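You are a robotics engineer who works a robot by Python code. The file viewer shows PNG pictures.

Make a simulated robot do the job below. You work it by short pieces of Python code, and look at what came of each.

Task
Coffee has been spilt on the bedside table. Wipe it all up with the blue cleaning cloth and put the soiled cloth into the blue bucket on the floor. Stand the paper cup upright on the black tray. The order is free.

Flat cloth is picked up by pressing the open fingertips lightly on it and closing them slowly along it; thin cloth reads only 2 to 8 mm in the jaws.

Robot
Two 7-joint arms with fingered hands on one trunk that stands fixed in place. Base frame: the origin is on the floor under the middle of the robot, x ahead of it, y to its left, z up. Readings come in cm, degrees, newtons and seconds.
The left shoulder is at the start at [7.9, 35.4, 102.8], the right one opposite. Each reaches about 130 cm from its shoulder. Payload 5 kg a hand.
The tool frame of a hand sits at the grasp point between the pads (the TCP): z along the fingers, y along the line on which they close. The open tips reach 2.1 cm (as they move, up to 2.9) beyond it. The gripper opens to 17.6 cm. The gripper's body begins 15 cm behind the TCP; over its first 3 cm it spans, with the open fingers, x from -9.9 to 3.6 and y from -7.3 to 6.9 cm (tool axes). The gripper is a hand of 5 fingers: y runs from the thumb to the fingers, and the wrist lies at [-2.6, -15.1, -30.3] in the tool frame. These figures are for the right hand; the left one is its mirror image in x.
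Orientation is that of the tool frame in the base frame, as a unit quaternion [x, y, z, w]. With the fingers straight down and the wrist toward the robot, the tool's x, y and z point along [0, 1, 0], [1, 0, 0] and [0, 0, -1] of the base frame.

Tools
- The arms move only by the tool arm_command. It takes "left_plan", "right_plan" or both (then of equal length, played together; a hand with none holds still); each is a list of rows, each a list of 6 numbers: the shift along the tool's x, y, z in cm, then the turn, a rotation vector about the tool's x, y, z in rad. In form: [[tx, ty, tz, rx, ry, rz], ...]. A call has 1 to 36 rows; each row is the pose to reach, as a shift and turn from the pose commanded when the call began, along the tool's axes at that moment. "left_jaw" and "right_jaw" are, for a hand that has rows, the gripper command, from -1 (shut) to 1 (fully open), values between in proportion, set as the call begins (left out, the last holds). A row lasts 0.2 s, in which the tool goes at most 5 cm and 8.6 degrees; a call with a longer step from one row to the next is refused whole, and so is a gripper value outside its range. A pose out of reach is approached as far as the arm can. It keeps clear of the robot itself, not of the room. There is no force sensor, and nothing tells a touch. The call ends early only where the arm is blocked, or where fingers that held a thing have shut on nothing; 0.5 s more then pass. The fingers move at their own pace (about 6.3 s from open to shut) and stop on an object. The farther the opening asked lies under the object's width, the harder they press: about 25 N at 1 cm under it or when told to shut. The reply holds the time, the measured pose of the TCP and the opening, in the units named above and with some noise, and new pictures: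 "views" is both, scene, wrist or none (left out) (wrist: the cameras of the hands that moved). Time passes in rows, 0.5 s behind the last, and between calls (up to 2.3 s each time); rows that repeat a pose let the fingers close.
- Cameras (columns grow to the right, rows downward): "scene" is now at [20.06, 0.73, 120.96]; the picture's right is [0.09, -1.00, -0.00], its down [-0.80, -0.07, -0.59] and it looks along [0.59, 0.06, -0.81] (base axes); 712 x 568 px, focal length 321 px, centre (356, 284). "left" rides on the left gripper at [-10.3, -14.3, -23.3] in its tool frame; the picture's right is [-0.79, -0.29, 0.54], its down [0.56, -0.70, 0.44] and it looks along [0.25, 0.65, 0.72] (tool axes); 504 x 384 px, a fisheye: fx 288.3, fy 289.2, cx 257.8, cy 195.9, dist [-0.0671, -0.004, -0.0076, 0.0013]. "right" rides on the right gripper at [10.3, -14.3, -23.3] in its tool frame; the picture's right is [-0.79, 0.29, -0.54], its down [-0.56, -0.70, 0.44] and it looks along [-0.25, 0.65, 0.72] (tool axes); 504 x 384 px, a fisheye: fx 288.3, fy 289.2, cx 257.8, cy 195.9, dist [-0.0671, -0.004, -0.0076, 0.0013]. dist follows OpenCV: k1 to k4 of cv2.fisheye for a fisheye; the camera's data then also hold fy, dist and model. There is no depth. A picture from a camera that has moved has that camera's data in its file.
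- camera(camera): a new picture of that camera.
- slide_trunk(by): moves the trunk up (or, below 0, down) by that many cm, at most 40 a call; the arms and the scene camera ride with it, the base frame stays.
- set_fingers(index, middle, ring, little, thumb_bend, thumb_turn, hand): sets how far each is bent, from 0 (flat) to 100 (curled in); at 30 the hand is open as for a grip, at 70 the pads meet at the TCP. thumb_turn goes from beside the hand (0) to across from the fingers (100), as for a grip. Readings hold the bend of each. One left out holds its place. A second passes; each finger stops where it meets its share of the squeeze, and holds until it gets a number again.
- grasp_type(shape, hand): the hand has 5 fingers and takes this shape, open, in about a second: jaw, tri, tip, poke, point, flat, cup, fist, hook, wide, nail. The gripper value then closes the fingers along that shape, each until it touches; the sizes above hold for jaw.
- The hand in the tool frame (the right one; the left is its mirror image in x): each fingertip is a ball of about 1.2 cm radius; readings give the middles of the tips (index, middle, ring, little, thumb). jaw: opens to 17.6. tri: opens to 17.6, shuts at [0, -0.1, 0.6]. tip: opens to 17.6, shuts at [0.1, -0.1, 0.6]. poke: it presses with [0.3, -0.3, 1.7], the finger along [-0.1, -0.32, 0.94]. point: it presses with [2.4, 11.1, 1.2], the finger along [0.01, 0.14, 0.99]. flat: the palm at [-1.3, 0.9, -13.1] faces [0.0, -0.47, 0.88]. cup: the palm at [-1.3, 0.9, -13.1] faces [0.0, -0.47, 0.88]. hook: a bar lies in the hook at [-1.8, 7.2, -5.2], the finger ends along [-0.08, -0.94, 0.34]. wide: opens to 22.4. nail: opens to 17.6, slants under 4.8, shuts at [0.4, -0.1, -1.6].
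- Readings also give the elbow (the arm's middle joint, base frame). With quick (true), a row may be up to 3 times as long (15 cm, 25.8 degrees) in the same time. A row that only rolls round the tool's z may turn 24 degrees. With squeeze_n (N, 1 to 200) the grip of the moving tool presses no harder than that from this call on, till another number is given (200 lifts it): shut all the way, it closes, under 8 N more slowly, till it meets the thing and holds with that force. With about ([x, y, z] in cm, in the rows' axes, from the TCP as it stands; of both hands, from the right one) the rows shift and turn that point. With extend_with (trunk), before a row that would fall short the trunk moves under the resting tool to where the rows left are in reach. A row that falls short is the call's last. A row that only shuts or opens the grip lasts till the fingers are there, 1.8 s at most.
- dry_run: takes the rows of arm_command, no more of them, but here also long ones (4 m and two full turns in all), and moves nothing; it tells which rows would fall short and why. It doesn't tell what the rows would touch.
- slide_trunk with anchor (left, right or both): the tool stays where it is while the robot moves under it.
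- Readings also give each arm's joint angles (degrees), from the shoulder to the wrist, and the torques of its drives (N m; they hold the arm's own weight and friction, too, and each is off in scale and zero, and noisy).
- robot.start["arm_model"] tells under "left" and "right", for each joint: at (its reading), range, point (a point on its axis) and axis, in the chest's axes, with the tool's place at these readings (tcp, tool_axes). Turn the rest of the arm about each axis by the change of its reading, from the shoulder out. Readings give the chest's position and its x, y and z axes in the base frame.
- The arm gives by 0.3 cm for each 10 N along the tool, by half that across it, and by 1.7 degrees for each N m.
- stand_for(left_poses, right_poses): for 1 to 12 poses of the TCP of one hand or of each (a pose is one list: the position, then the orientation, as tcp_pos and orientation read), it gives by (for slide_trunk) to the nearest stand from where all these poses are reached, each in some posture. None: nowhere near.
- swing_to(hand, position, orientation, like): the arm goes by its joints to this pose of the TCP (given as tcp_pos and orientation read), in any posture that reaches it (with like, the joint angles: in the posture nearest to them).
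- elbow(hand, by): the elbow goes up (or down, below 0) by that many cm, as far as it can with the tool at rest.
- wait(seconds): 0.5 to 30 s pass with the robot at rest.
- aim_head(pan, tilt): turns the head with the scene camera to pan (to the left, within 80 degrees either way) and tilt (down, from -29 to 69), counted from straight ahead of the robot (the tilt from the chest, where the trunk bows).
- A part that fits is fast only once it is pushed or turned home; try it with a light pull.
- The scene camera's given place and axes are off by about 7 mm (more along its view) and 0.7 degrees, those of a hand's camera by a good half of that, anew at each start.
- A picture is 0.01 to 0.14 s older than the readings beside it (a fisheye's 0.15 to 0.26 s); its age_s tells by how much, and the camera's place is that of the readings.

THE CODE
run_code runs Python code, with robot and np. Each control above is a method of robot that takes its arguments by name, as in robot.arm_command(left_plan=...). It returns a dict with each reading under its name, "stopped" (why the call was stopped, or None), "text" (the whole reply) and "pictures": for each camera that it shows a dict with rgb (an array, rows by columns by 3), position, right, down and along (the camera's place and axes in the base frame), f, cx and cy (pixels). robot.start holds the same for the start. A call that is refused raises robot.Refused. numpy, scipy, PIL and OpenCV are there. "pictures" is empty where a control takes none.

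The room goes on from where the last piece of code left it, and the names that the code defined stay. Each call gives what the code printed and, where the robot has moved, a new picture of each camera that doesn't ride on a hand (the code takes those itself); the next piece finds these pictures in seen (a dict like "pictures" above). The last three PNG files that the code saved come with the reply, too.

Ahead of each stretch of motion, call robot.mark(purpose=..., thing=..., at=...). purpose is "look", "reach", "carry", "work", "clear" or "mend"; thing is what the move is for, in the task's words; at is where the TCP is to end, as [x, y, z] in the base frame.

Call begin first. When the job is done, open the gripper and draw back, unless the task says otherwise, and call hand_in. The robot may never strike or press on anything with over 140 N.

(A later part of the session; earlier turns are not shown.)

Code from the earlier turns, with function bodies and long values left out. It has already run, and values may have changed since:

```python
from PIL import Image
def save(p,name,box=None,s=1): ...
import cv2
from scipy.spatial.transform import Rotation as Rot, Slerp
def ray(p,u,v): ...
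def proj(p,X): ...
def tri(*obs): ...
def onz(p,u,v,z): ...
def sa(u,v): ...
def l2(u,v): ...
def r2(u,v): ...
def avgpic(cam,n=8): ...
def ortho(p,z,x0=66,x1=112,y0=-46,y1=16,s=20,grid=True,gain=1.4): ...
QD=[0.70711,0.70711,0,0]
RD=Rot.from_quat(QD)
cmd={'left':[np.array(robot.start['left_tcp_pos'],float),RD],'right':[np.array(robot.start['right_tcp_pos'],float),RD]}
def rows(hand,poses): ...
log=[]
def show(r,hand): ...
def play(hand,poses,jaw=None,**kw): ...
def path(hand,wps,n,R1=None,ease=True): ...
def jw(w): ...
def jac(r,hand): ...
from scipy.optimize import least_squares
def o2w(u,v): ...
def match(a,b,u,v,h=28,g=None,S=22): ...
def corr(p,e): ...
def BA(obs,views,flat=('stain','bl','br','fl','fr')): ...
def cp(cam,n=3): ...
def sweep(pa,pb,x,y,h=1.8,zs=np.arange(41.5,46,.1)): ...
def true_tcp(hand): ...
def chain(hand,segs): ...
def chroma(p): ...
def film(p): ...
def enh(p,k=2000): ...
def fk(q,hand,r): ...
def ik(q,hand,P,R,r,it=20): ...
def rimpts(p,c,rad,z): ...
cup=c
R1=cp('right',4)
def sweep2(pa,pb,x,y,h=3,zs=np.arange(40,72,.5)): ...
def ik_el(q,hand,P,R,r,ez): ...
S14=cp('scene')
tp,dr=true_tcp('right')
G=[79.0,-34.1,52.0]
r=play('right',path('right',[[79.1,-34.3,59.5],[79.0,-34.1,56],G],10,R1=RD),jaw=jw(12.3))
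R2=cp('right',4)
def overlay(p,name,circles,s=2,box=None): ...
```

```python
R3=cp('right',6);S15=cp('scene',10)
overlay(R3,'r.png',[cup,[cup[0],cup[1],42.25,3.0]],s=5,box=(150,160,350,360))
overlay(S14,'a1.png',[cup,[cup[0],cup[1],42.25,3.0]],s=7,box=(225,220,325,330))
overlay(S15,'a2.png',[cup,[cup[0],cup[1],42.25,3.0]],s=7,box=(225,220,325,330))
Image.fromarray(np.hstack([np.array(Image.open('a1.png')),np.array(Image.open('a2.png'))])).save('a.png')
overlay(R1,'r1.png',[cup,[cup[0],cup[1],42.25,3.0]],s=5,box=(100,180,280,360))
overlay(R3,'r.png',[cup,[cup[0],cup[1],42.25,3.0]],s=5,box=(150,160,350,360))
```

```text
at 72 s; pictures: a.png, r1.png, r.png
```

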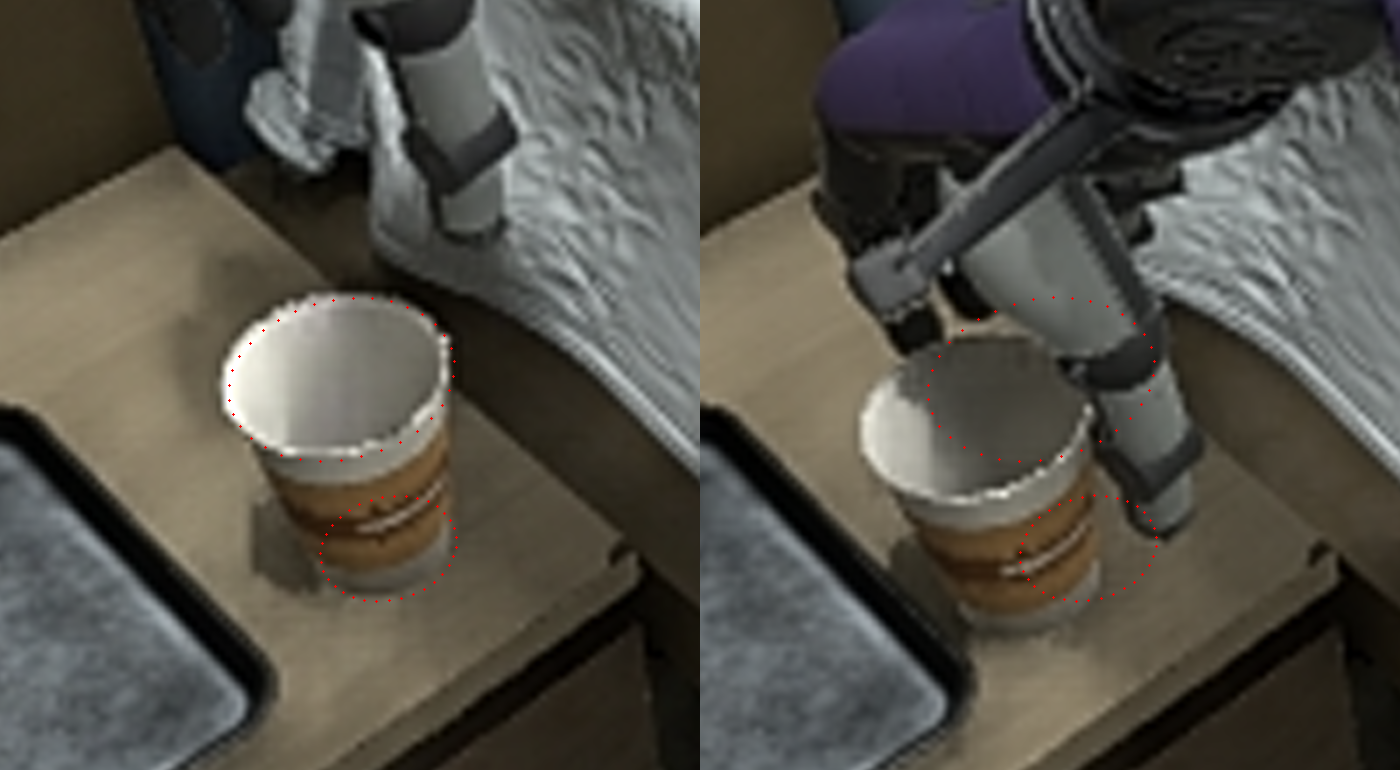

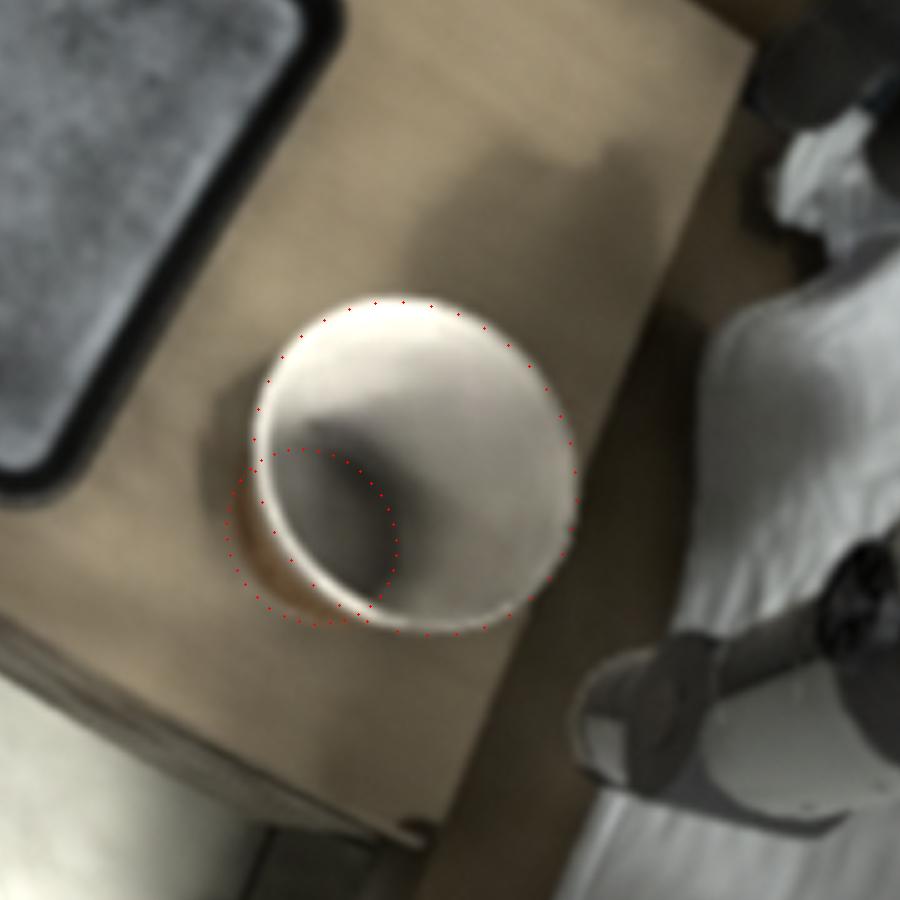

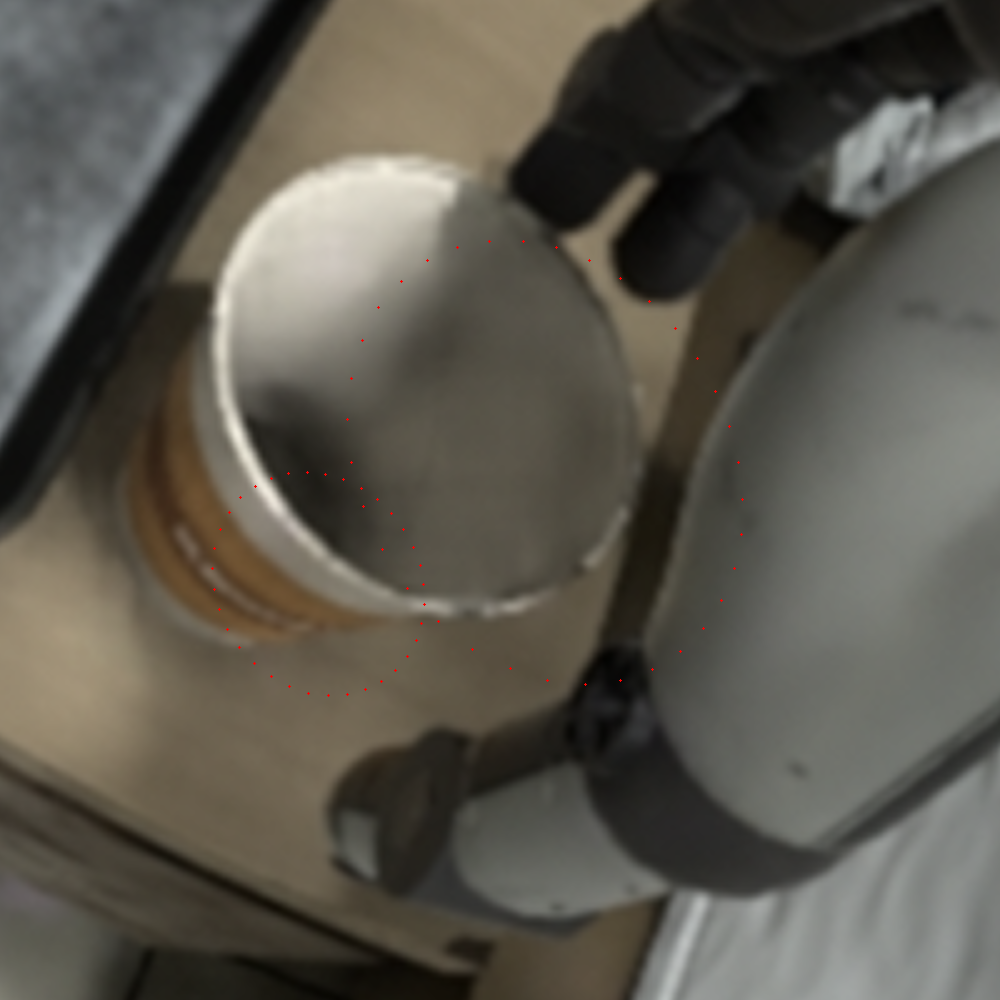

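```python
def fitrim(obs_,c0,free_tilt=True):
    rays=[ray(p,*uv) for p,uv in obs_]
    def f(c):
        n=np.array([c[3],c[4],1.]);n/=np.linalg.norm(n)
        return [np.linalg.norm(o+d*((c[:3]-o)@n)/(d@n)-c[:3])-4.6 for o,d in rays]
    s=least_squares(f,np.r_[c0,0,0]);return s.x,np.std(s.fun)
ro=[(R3,(150+u/5-.5,160+v/5-.5)) for u,v in [(380,156),(290,178),(230,250),(213,330),(230,440),(290,535),(380,600),(470,617),(560,590),(625,525),(640,440),(615,330),(560,240),(470,175)]]
so=[(S15,(225+(u-700)/7-.5,220+v/7-.5)) for u,v in [(861,430),(880,385),(930,345),(990,335),(1050,350),(1092,400),(1075,455),(1020,493),(960,502),(895,485)]]
print(fitrim(ro+so,[79,-31,53.5]),fitrim(ro,[79,-31,53.5]))
Image.fromarray(np.hstack([ortho(p,53.5,68,92,-43,-21,gain=1.3) for p in (R1,R3,S15)])).save('o.png')
Image.fromarray(np.hstack([ortho(p,44,68,102,-35,-3,gain=1.3) for p in (R1,R3)])).save('t.png')
```

```text
(array([ 7.89544947e+01, -3.11698064e+01,  5.34066174e+01, -1.28710653e-02,
       -2.25502090e-02]), np.float64(0.11507188137928706)) (array([ 7.88273169e+01, -3.11856430e+01,  5.36423523e+01,  1.10626978e-02,
       -1.60651922e-02]), np.float64(0.0388524654911697))
at 72 s; pictures: o.png, t.png
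```

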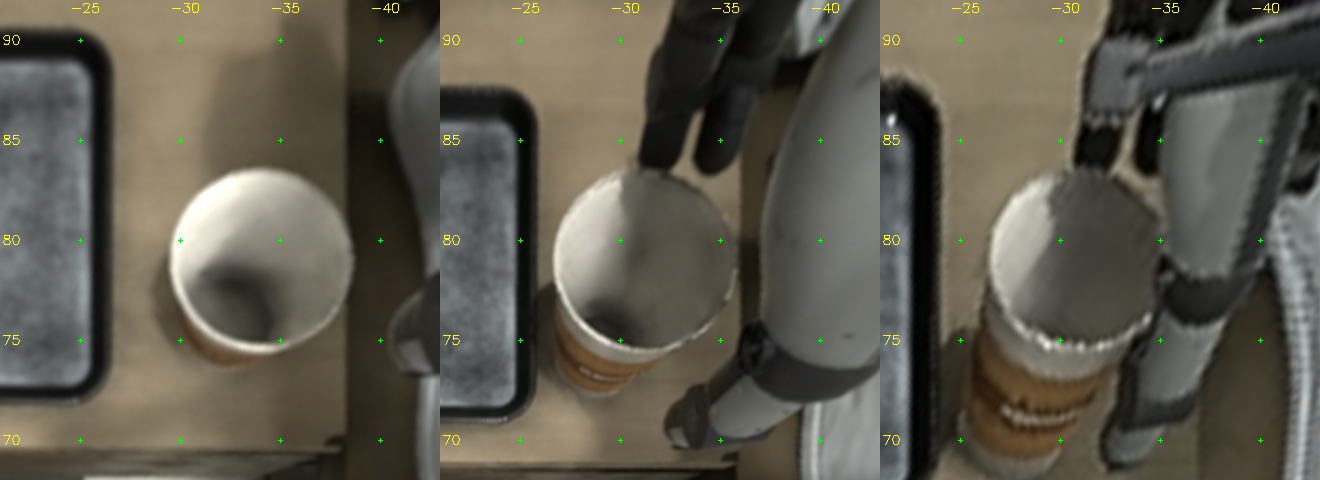

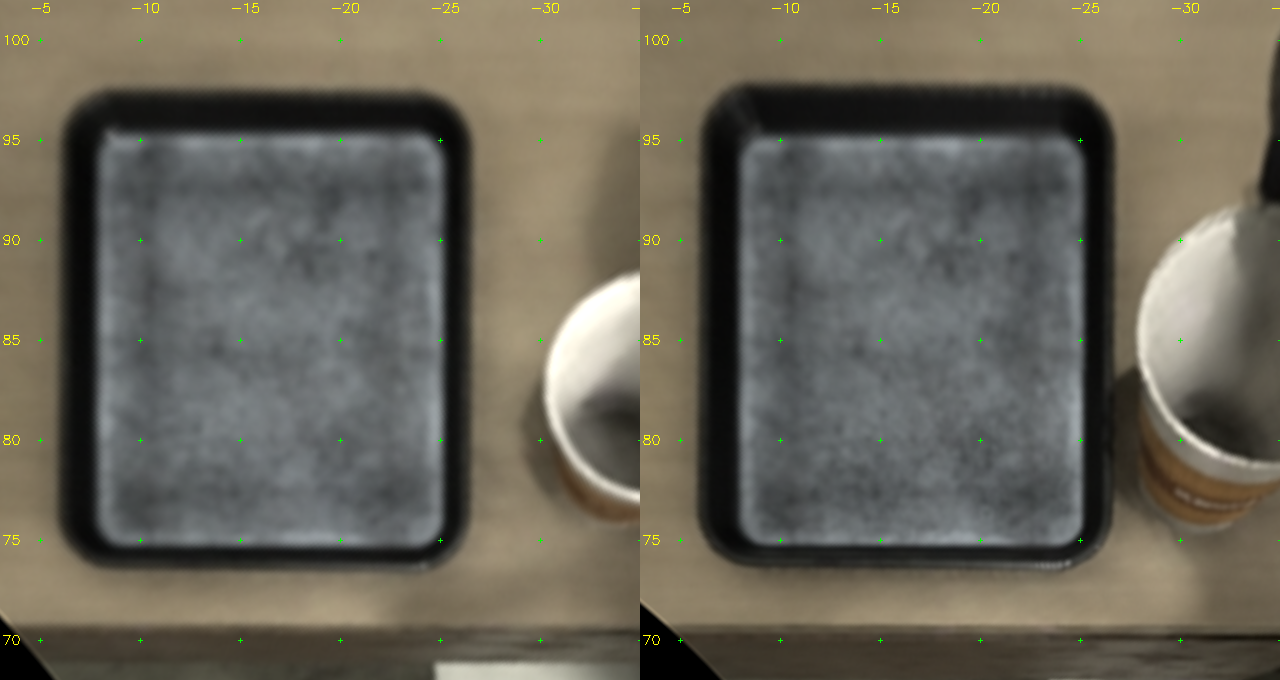

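```python
cup=np.array([78.9,-31.2,53.5,4.58])
G=[79.0,-31.2,51.9]
robot.mark(purpose='reach',thing='paper cup',at=G)
r=play('right',path('right',[G],4))
R4=cp('right',4)
def findrim(p,c):
    c=np.array(c,float)
    for _ in range(3):
        pts=np.array([onz(p,*uv,c[2]) for uv in rimpts(p,c,c[3],c[2])])
        s=least_squares(lambda x:np.linalg.norm(pts[:,:2]-x,axis=1)-c[3],c[:2],loss='soft_l1',f_scale=.1);c[:2]=s.x
    return c,len(pts),np.std(s.fun)
c,n,sd=findrim(R4,cup);print(c,n,sd)
overlay(R4,'r0.png',[cup],s=4,box=(150,160,350,360))
if np.linalg.norm(c[:2]-cup[:2])<.4 and n>=15 and sd<.2:
    r=play('right',[(cmd['right'][0],RD)]*5,jaw=-1,squeeze_n=5)
    show(r,'right');print(true_tcp('right'))
    R5=cp('right',4);overlay(R5,'r.png',[cup,[cup[0],cup[1],42.25,3.0]],s=4,box=(150,160,350,360))
```

```text
[ 78.74364542 -31.26260358  53.5          4.58      ] 22 0.28649766516390685
at 73 s; pictures: scene, r0.png
```

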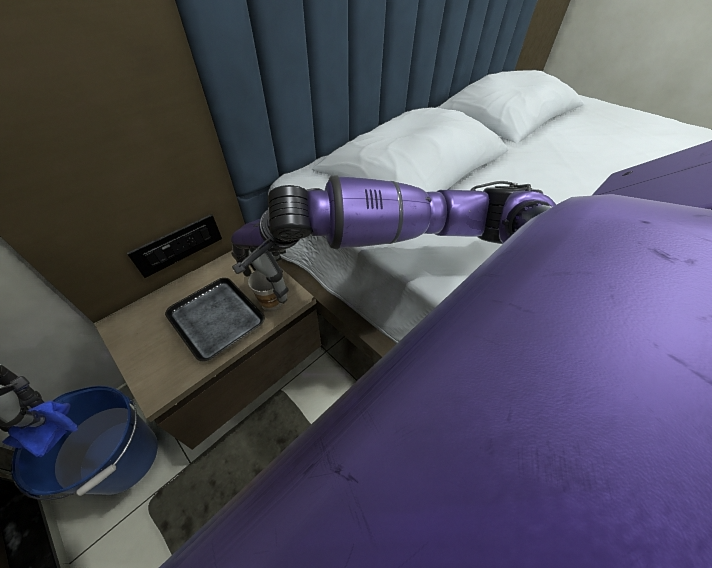

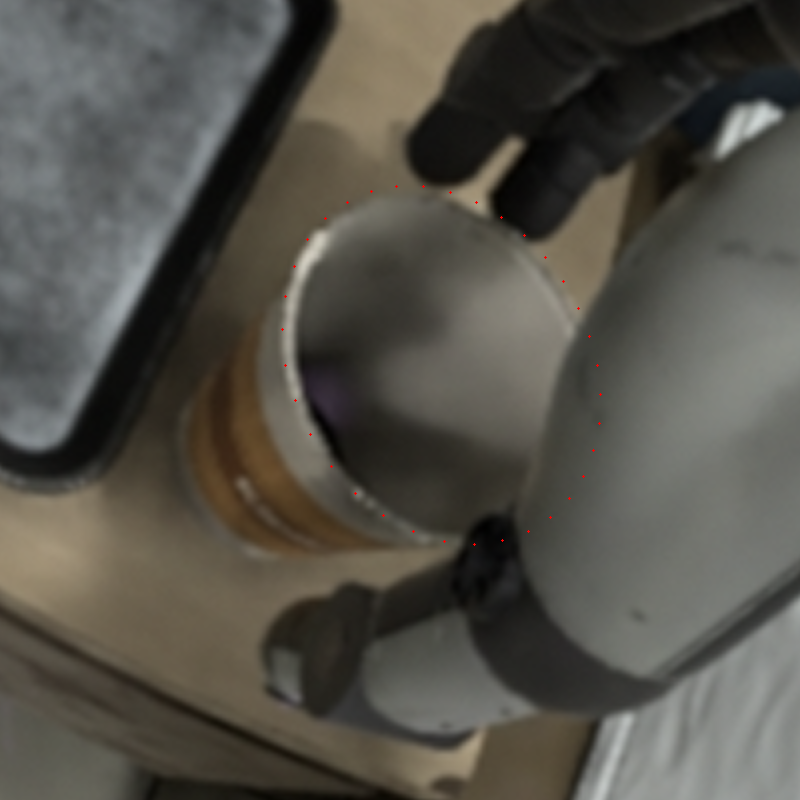

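```python
r=play('right',[(np.array([78.9,-31.2,51.9]),RD)]*5,jaw=-1,squeeze_n=5)
show(r,'right');print(true_tcp('right'))
R5=cp('right',4);overlay(R5,'r.png',[cup,[cup[0],cup[1],42.25,3.0]],s=4,box=(150,160,350,360))
```

```text
t 74.7 stopped None
  tcp_pos [78.73, -31.18, 51.93]
  orientation [0.705, 0.709, 0.0, 0.0]
  grip_width 9.07
  bend [50.0, 51.0, 95.0, 96.0, 49.0, 100.0]
  fingertips [[1.47, 5.62, 0.67], [-1.49, 5.34, 0.68], [-4.27, -1.2, -9.59], [-6.35, -1.39, -10.84], [0.0, -6.18, 0.42]]
  joint angles [58.2, 48.0, -57.9, 114.9, 30.5, -76.5, 58.0]
  joint torques [49.76, 10.45, 18.57, 16.3, -4.3, 2.35, -0.26]
  elbow [34.38, -70.61, 79.08]
  chest [7.39, -0.06, 103.17] cmd [ 78.9 -31.2  51.9]
(array([ 78.8 , -31.14,  52.06]), array([ 0.09, -0.21,  0.33]))
at 75 s; pictures: scene, r.png
```

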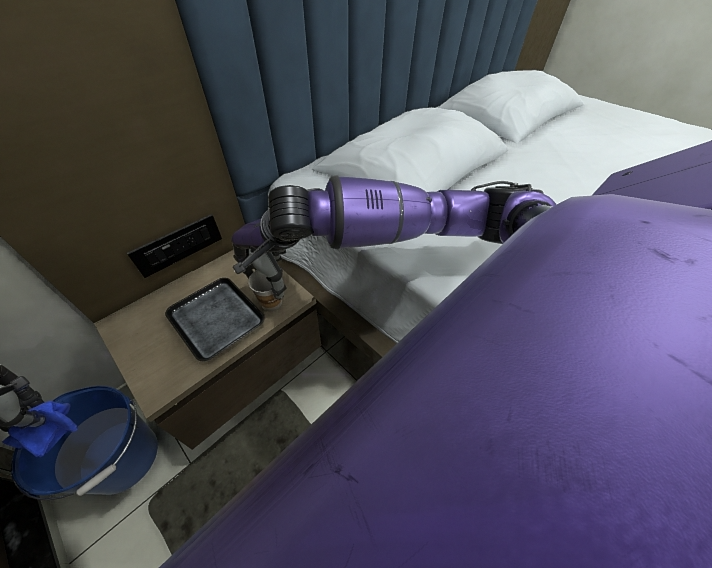

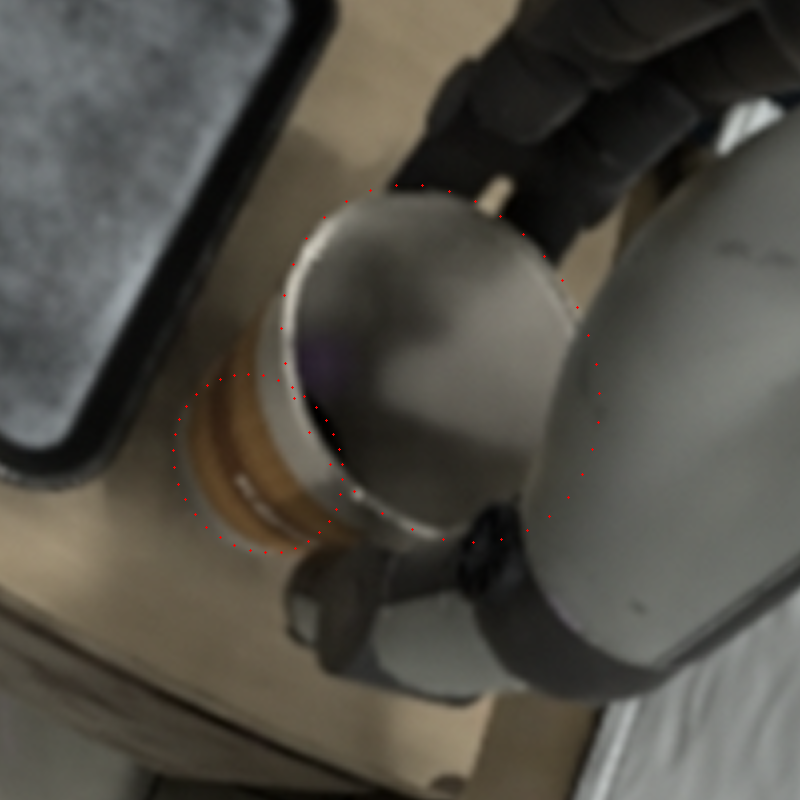

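```python
R5=cp('right',4);overlay(R5,'r0.png',[cup,[cup[0],cup[1],42.25,3.0]],s=4,box=(150,160,350,360))
robot.mark(purpose='carry',thing='paper cup',at=[85,-16.5,52.45])
r=play('right',path('right',[[78.9,-31.2,54.5],[79.8,-29,57],[84,-19,57],[85,-16.5,54.3]],14))
show(r,'right');tp,dr=true_tcp('right');print(tp,dr)
d=tp-np.array([78.8,-31.14,52.06])
R6=cp('right',4);overlay(R6,'r.png',[cup+np.r_[d,0],np.array([cup[0],cup[1],42.25,3.0])+np.r_[d,0]],s=4,box=(150,160,350,360))
S16=cp('scene',6);save(S16,'a.png',(150,220,330,380),5)
```

```text
t 78.3 stopped None
  tcp_pos [84.9, -16.49, 54.61]
  orientation [0.706, 0.708, -0.001, -0.001]
  grip_width 6.77
  bend [55.0, 56.0, 100.0, 100.0, 53.0, 100.0]
  fingertips [[1.48, 4.51, 0.69], [-1.57, 4.25, 0.68], [-4.38, -0.91, -11.23], [-6.54, -1.04, -12.1], [-0.01, -5.34, 0.63]]
  joint angles [66.1, 30.0, -61.4, 103.8, 27.3, -84.5, 59.4]
  joint torques [59.88, 0.24, 19.53, 20.43, -4.62, 2.28, -0.08]
  elbow [44.56, -57.42, 76.74]
  chest [7.4, -0.06, 103.15] cmd [ 85.  -16.5  54.3]
[ 85.02 -16.52  54.63] [ 0.02 -0.04  0.26]
at 78 s; pictures: scene, r0.png, r.png, a.png
```

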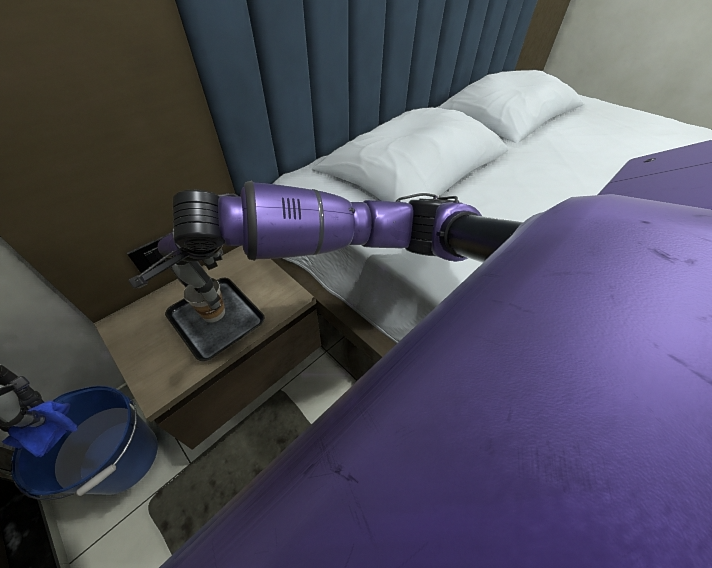

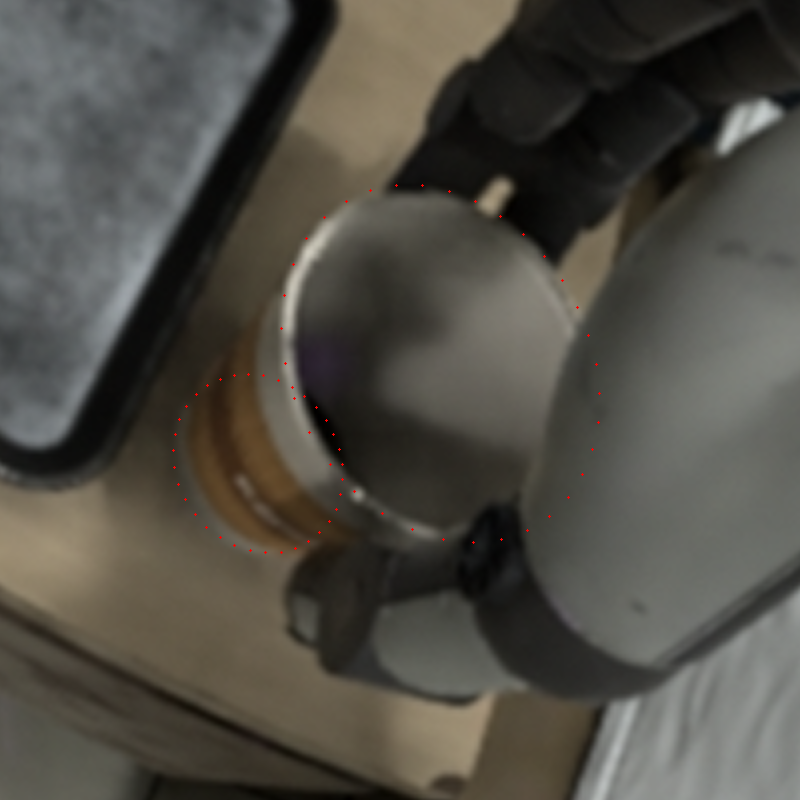

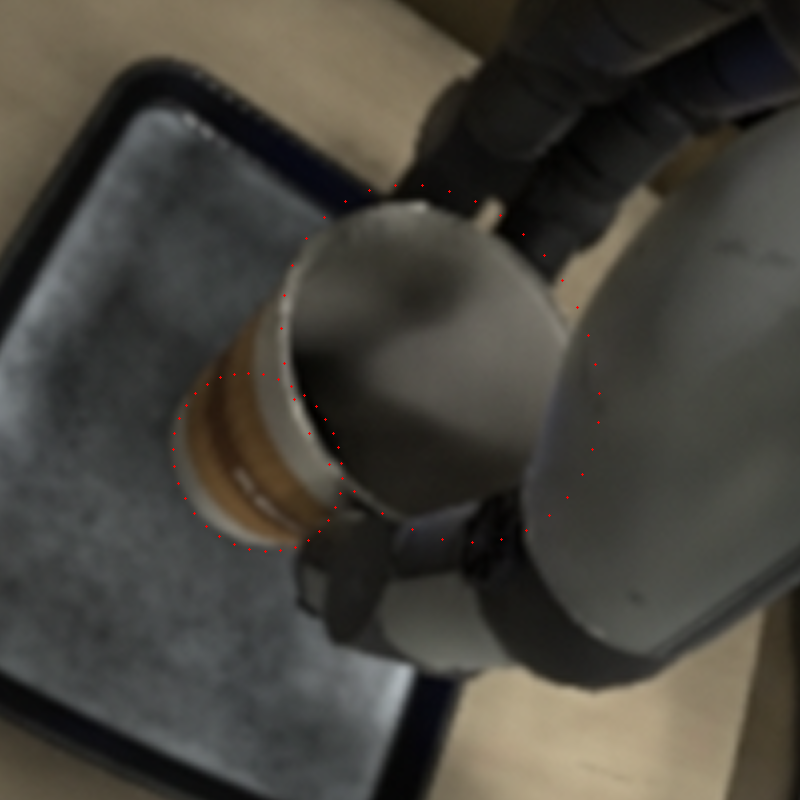

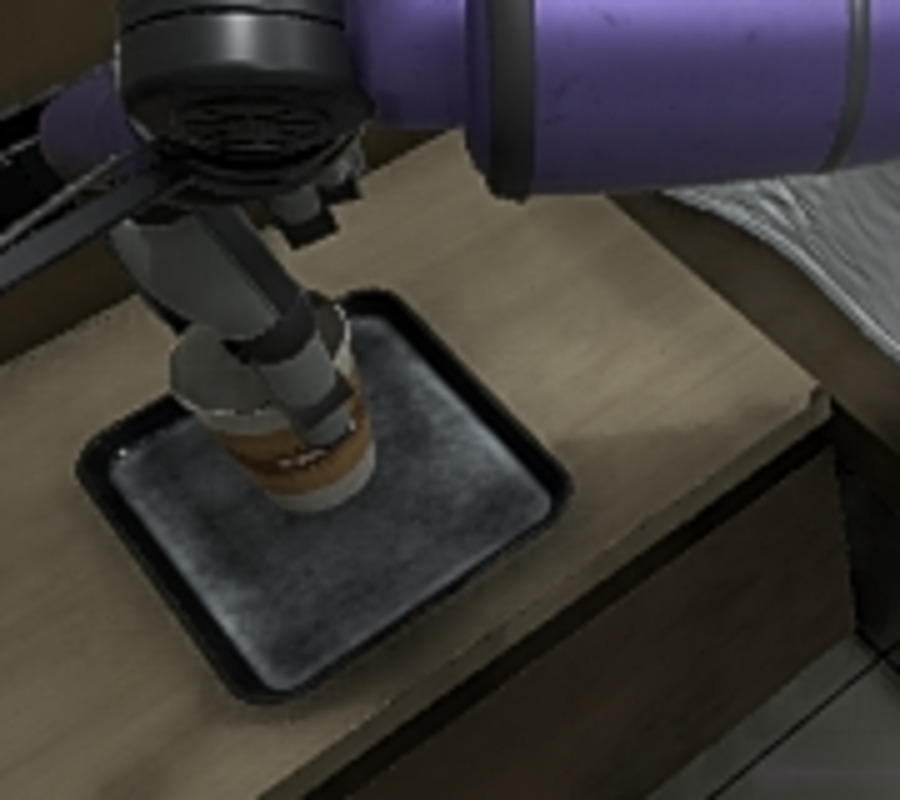

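```python
r=play('right',path('right',[[85,-16.5,52.2]],4))
show(r,'right');tp,dr=true_tcp('right');print(tp,dr)
d=tp-np.array([78.8,-31.14,52.06])
R7=cp('right',4);overlay(R7,'r.png',[cup+np.r_[d,0],np.array([cup[0],cup[1],42.25,3.0])+np.r_[d,0]],s=4,box=(150,160,350,360))
S17=cp('scene',6);overlay(S17,'a.png',[np.array([cup[0],cup[1],42.25,3.0])+np.r_[d,0]],s=5,box=(150,220,330,380))
```

```text
t 79.7 stopped None
  tcp_pos [84.76, -16.58, 52.44]
  orientation [0.706, 0.708, 0.001, 0.0]
  grip_width 6.77
  bend [55.0, 56.0, 100.0, 100.0, 53.0, 100.0]
  fingertips [[1.48, 4.51, 0.69], [-1.57, 4.25, 0.68], [-4.38, -0.91, -11.23], [-6.54, -1.04, -12.1], [-0.01, -5.34, 0.63]]
  joint angles [65.1, 30.3, -62.6, 103.2, 26.2, -82.5, 60.1]
  joint torques [59.01, -1.88, 19.62, 19.85, -4.38, 2.19, -0.24]
  elbow [44.16, -57.59, 75.98]
  chest [7.38, -0.05, 103.19] cmd [ 85.  -16.5  52.2]
[ 84.76 -16.54  52.46] [0.13 0.01 0.19]
at 80 s; pictures: scene, r.png, a.png
```

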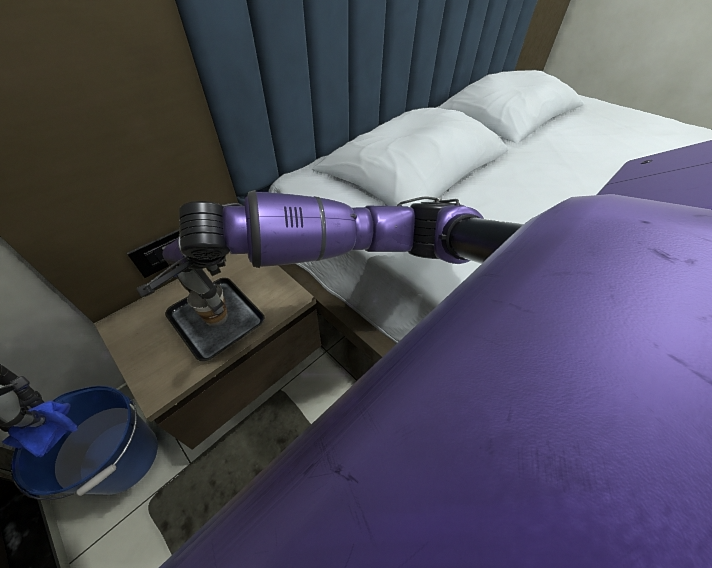

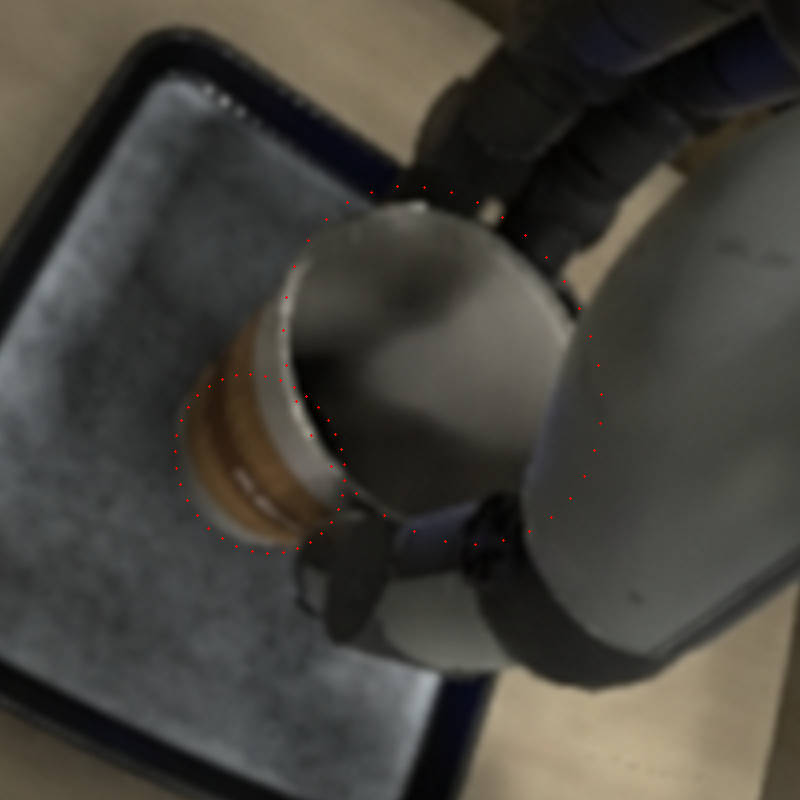

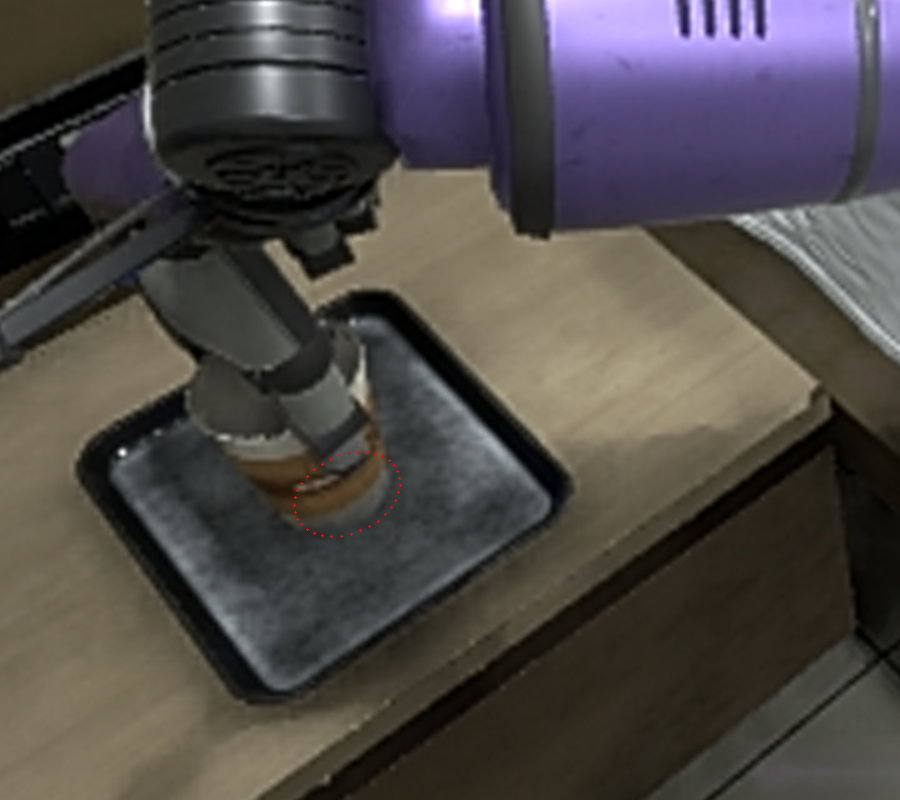

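```python
robot.mark(purpose='clear',thing='paper cup',at=[79,-33,71])
r=play('right',[(cmd['right'][0],RD)]*3,jaw=jw(13))
print(r['time'],r['right_grip_width'],r['right_fingertips'])
if r['right_grip_width']<11.3:
    r=play('right',[(cmd['right'][0],RD)]*2);print(r['time'],r['right_grip_width'])
if r['right_grip_width']>=11.3:
    r=play('right',path('right',[[85,-16.5,56],[84.8,-16.8,61],[82.5,-23,68],[79,-33,71]],12),jaw=1)
show(r,'right')
R8=cp('right',4);save(R8,'r.png',s=2)
S18=cp('scene',8);save(S18,'a.png',(80,220,330,430),4)
```

```text
81.8 12.92 [[1.43, 7.67, 0.67], [-1.53, 7.81, 0.71], [-4.37, -1.19, -9.67], [-6.3, -1.48, -10.82], [-0.03, -7.97, 0.54]]
t 84.6 stopped None
  tcp_pos [78.76, -33.01, 71.18]
  orientation [0.705, 0.709, 0.003, -0.002]
  grip_width 16.87
  bend [30.0, 30.0, 95.0, 96.0, 32.0, 98.0]
  fingertips [[1.48, 9.83, 0.75], [-1.52, 9.99, 0.76], [-4.45, -1.33, -9.65], [-6.3, -1.48, -10.82], [0.03, -10.16, 0.39]]
  joint angles [69.6, 49.4, -48.7, 120.2, 45.5, -90.7, 53.6]
  joint torques [53.36, 9.07, 21.43, 13.52, -4.04, 2.77, -0.5]
  elbow [37.89, -71.53, 85.42]
  chest [7.41, -0.04, 103.14] cmd [ 79. -33.  71.]
at 87 s; pictures: scene, r.png, a.png
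```

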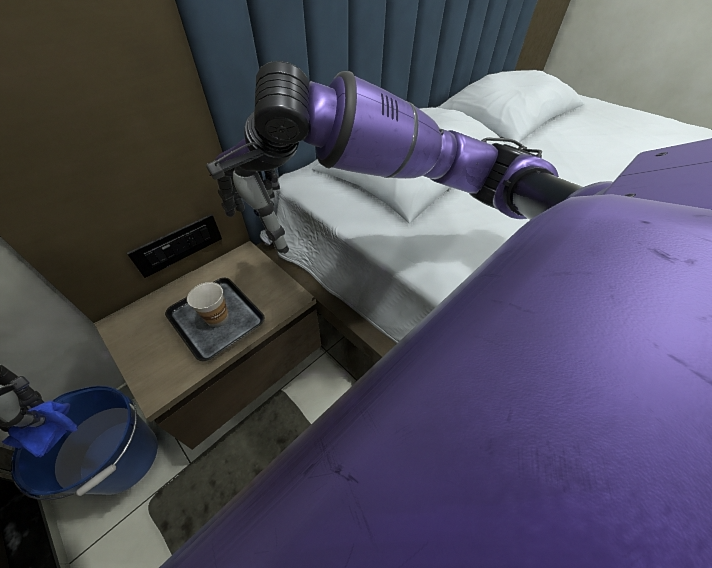

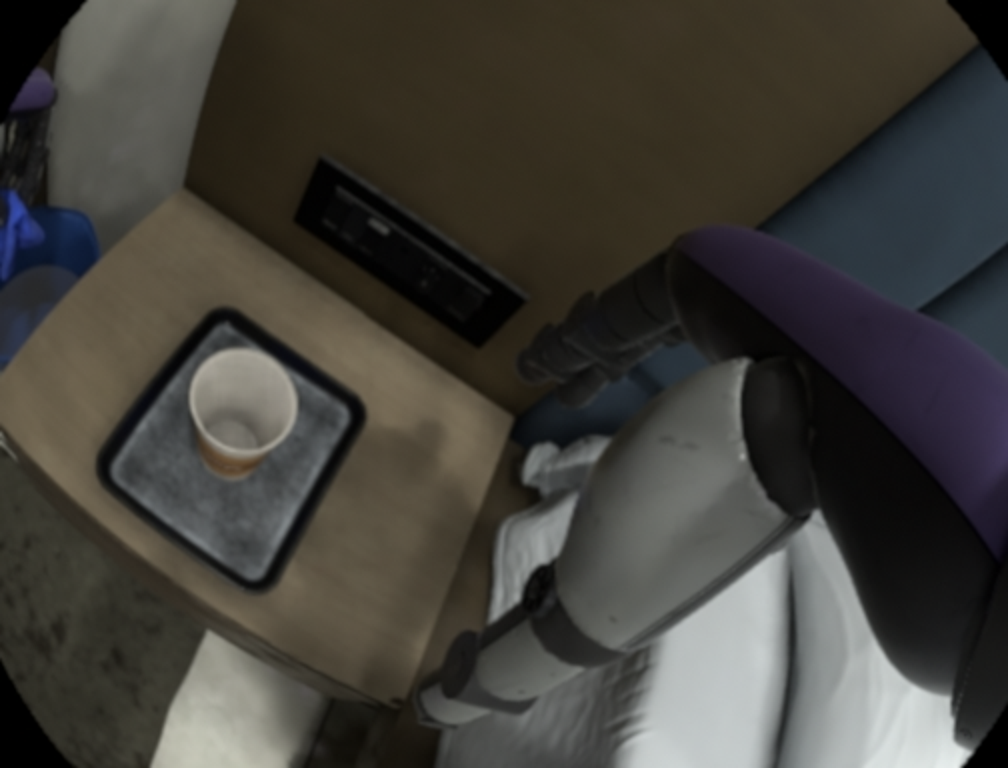

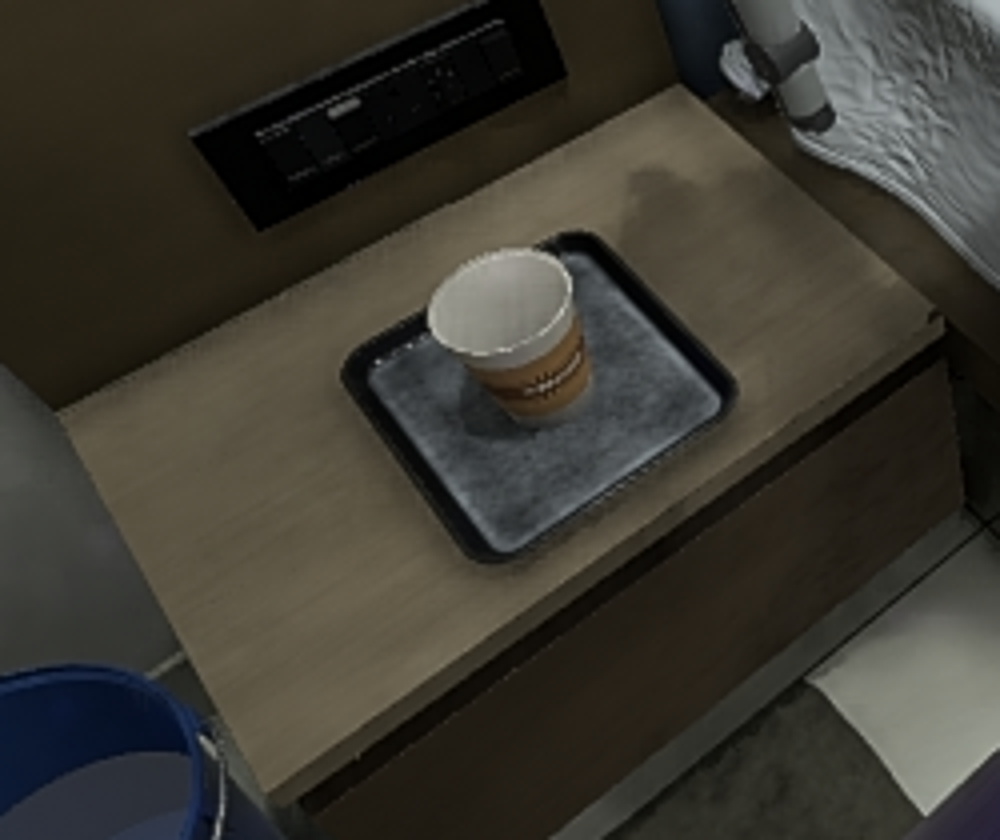

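```python
robot.mark(purpose='carry',thing='soiled cloth',at=[90.3,27.8,32])
r=play('left',path('left',[[90.3,27.8,32]],6))
show(r,'left')
if not r['stopped'] and r['left_elbow'][1]<46:
    robot.mark(purpose='clear',thing='soiled cloth',at=[86,29,58])
    r=play('left',[(cmd['left'][0],RD)]*2,jaw=jw(8))
    show(r,'left')
L13=cp('left',4);save(L13,'l.png',s=2)
```

```text
t 88.7 stopped None
  tcp_pos [90.29, 27.76, 32.16]
  orientation [0.708, 0.706, 0.001, 0.001]
  grip_width 0.27
  bend [69.0, 70.0, 71.0, 71.0, 67.0, 100.0]
  fingertips [[-0.99, 1.28, 0.74], [1.87, 1.27, 0.76], [4.82, 0.48, 0.08], [7.31, 0.78, -2.16], [-0.03, -2.15, 0.59]]
  joint angles [37.7, 13.9, -24.1, 82.0, 7.5, -63.7, 23.5]
  joint torques [68.26, 7.6, 15.0, 34.11, -1.92, 3.39, 0.22]
  elbow [31.0, 46.05, 59.62]
  chest [7.39, -0.06, 103.13] cmd [90.3 27.8 32. ]
at 89 s; pictures: scene, l.png
```

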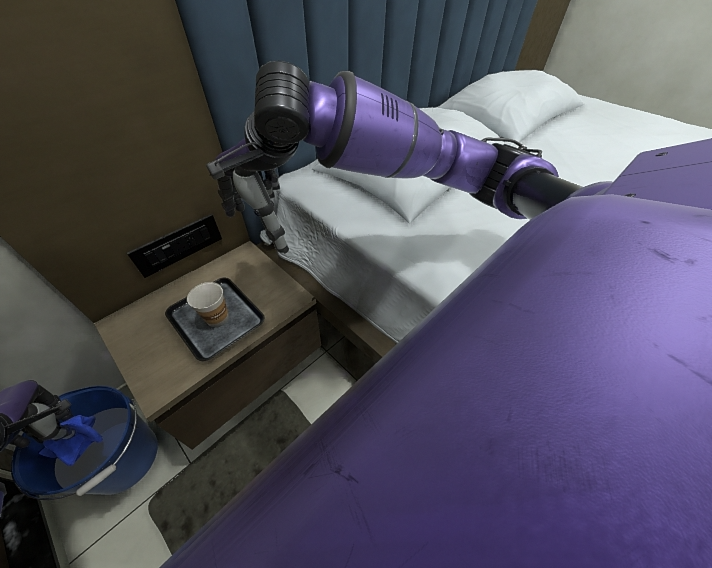

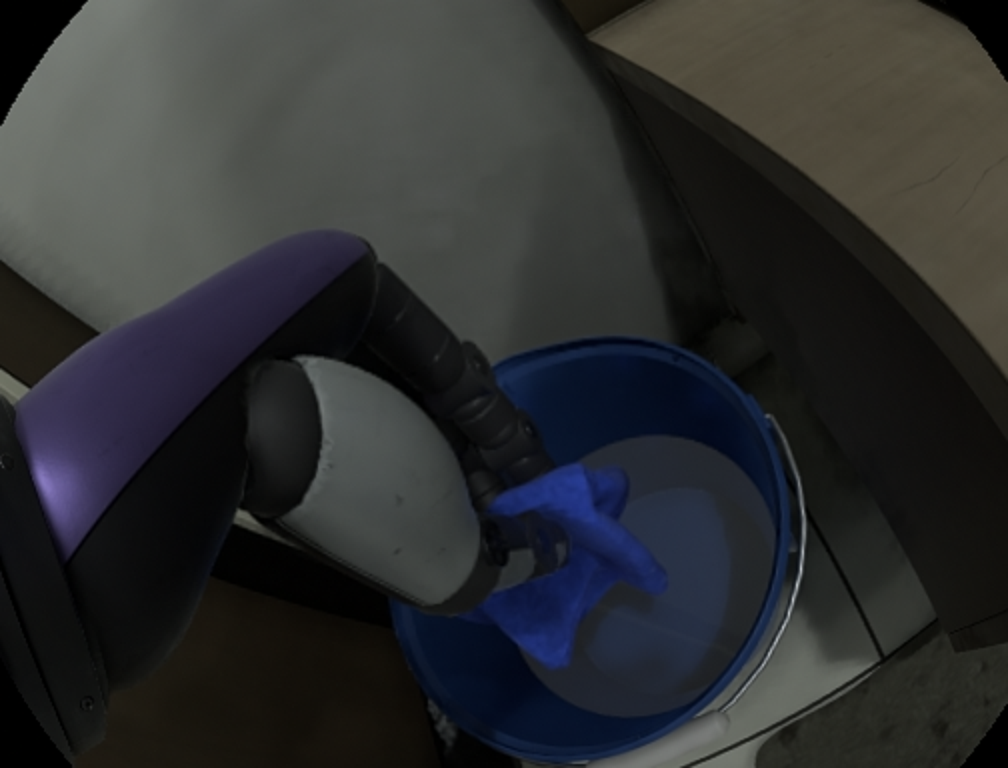

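```python
robot.mark(purpose='clear',thing='soiled cloth',at=[86,28,58])
r=play('left',[(cmd['left'][0],RD)],jaw=1)
show(r,'left')
L14=cp('left',4);save(L14,'l.png',s=2)
```

```text
t 92.3 stopped None
  tcp_pos [90.31, 27.78, 32.19]
  orientation [0.707, 0.707, -0.001, 0.001]
  grip_width 16.86
  bend [30.0, 30.0, 30.0, 33.0, 31.0, 97.0]
  fingertips [[-0.99, 9.97, 0.57], [1.82, 10.06, 0.57], [4.82, 10.06, 0.1], [7.43, 9.36, -2.94], [-0.05, -10.24, 0.39]]
  joint angles [37.9, 13.8, -24.1, 81.9, 7.6, -63.9, 23.5]
  joint torques [71.01, 6.59, 15.44, 34.52, -1.94, 3.72, 0.01]
  elbow [31.16, 45.91, 59.5]
  chest [7.4, -0.06, 103.12] cmd [90.3 27.8 32. ]
at 93 s; pictures: scene, l.png
```

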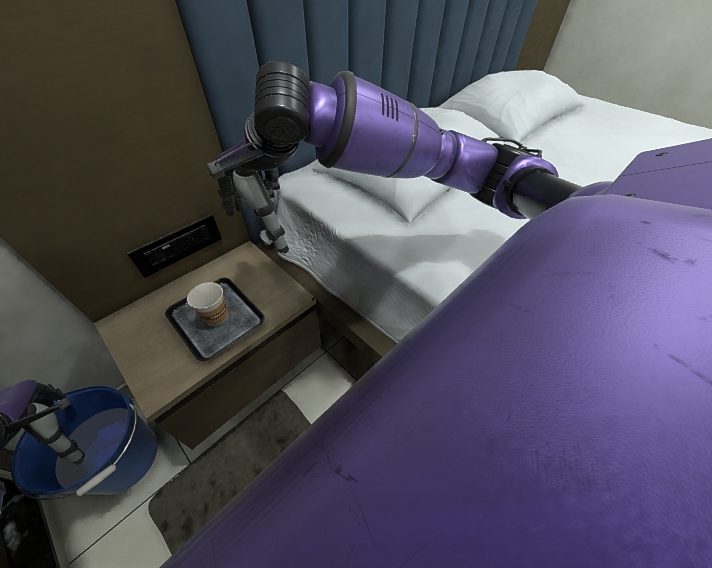

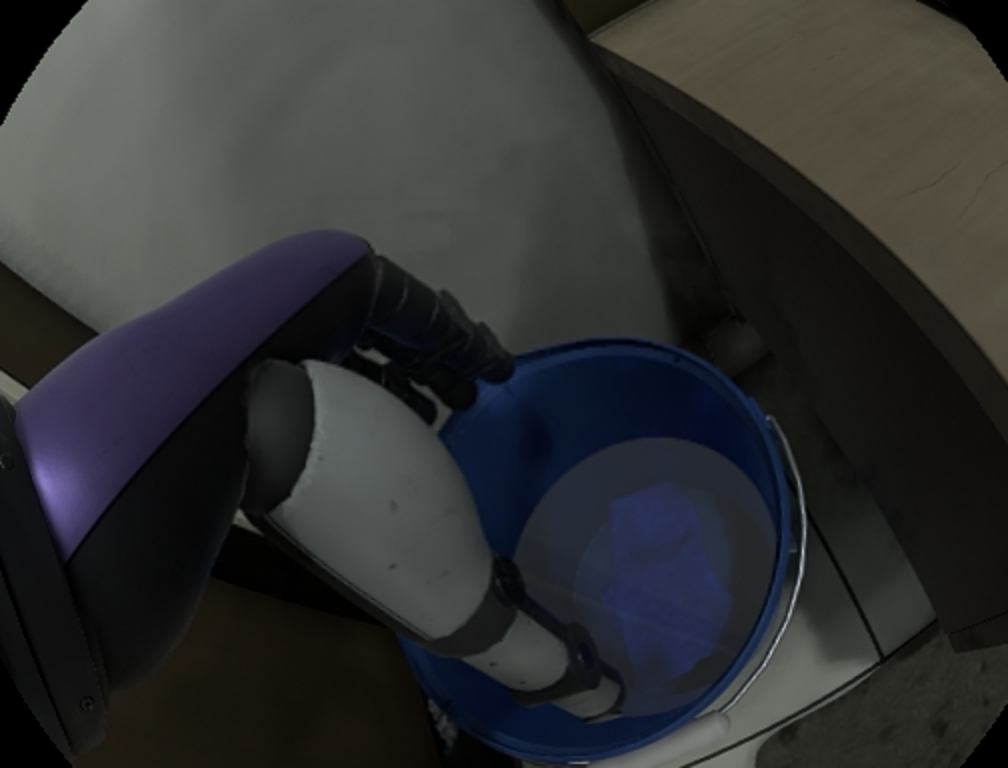

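```python
rr=log[-1];qa=np.array(rr['left_joint angles'])
goal=[85,27,58]
qb=ik([43,9,-15,105,6,-94,16],'left',goal,RD,rr,40);print(qb.round(1))
T=np.array([fk((1-t)*qa+t*qb,'left',rr)[0][[7,3]] for t in np.linspace(0,1,7)]);print(T.reshape(7,6).round(1))
assert T[:,1,1].max()<47.5 and (np.diff(T[:,0,2])>0).all() and T[:,0,0].max()<93
robot.mark(purpose='clear',thing='blue bucket',at=goal)
r=robot.swing_to(hand='left',position=goal,orientation=QD,like=[float(v) for v in qb]);log.append(r)
cmd['left']=[np.array(goal,float),RD]
show(r,'left')
L15=cp('left',6);save(L15,'l.png',s=2)
R9=cp('right',6);S19=cp('scene',8);save(S19,'a.png',(0,200,340,520),3)
Image.fromarray(np.hstack([ortho(R9,54.05,72,98,-30,-3,gain=1.3),ortho(S19,54.05,72,98,-30,-3,gain=1.3)])).save('o.png')
```

```text
[ 43.    8.9 -14.5 105.5   6.5 -95.2  16.3]
[[89.  27.6 32.5 30.4 45.8 59.3]
 [89.2 27.  37.  31.2 45.2 59.6]
 [89.  26.7 41.5 31.9 44.6 59.8]
 [88.5 26.5 45.8 32.6 44.  60.1]
 [87.7 26.5 50.  33.3 43.4 60.4]
 [86.5 26.7 54.1 34.  42.8 60.7]
 [85.  27.  58.  34.7 42.2 61.1]]
t 95.1 stopped None
  tcp_pos [85.0, 27.09, 57.85]
  orientation [0.706, 0.708, 0.001, 0.003]
  grip_width 16.87
  bend [30.0, 30.0, 30.0, 33.0, 31.0, 97.0]
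  fingertips [[-0.99, 9.97, 0.57], [1.82, 10.06, 0.57], [4.82, 10.06, 0.1], [7.43, 9.36, -2.94], [-0.05, -10.24, 0.39]]
  joint angles [41.6, 9.1, -14.3, 108.1, 6.3, -95.9, 16.6]
  joint torques [66.5, 5.41, 9.75, 30.96, -1.78, 3.92, 0.05]
  elbow [34.29, 42.43, 60.39]
  chest [7.4, -0.06, 103.15] cmd [85. 27. 58.]
at 99 s; pictures: scene, l.png, a.png, o.png
```

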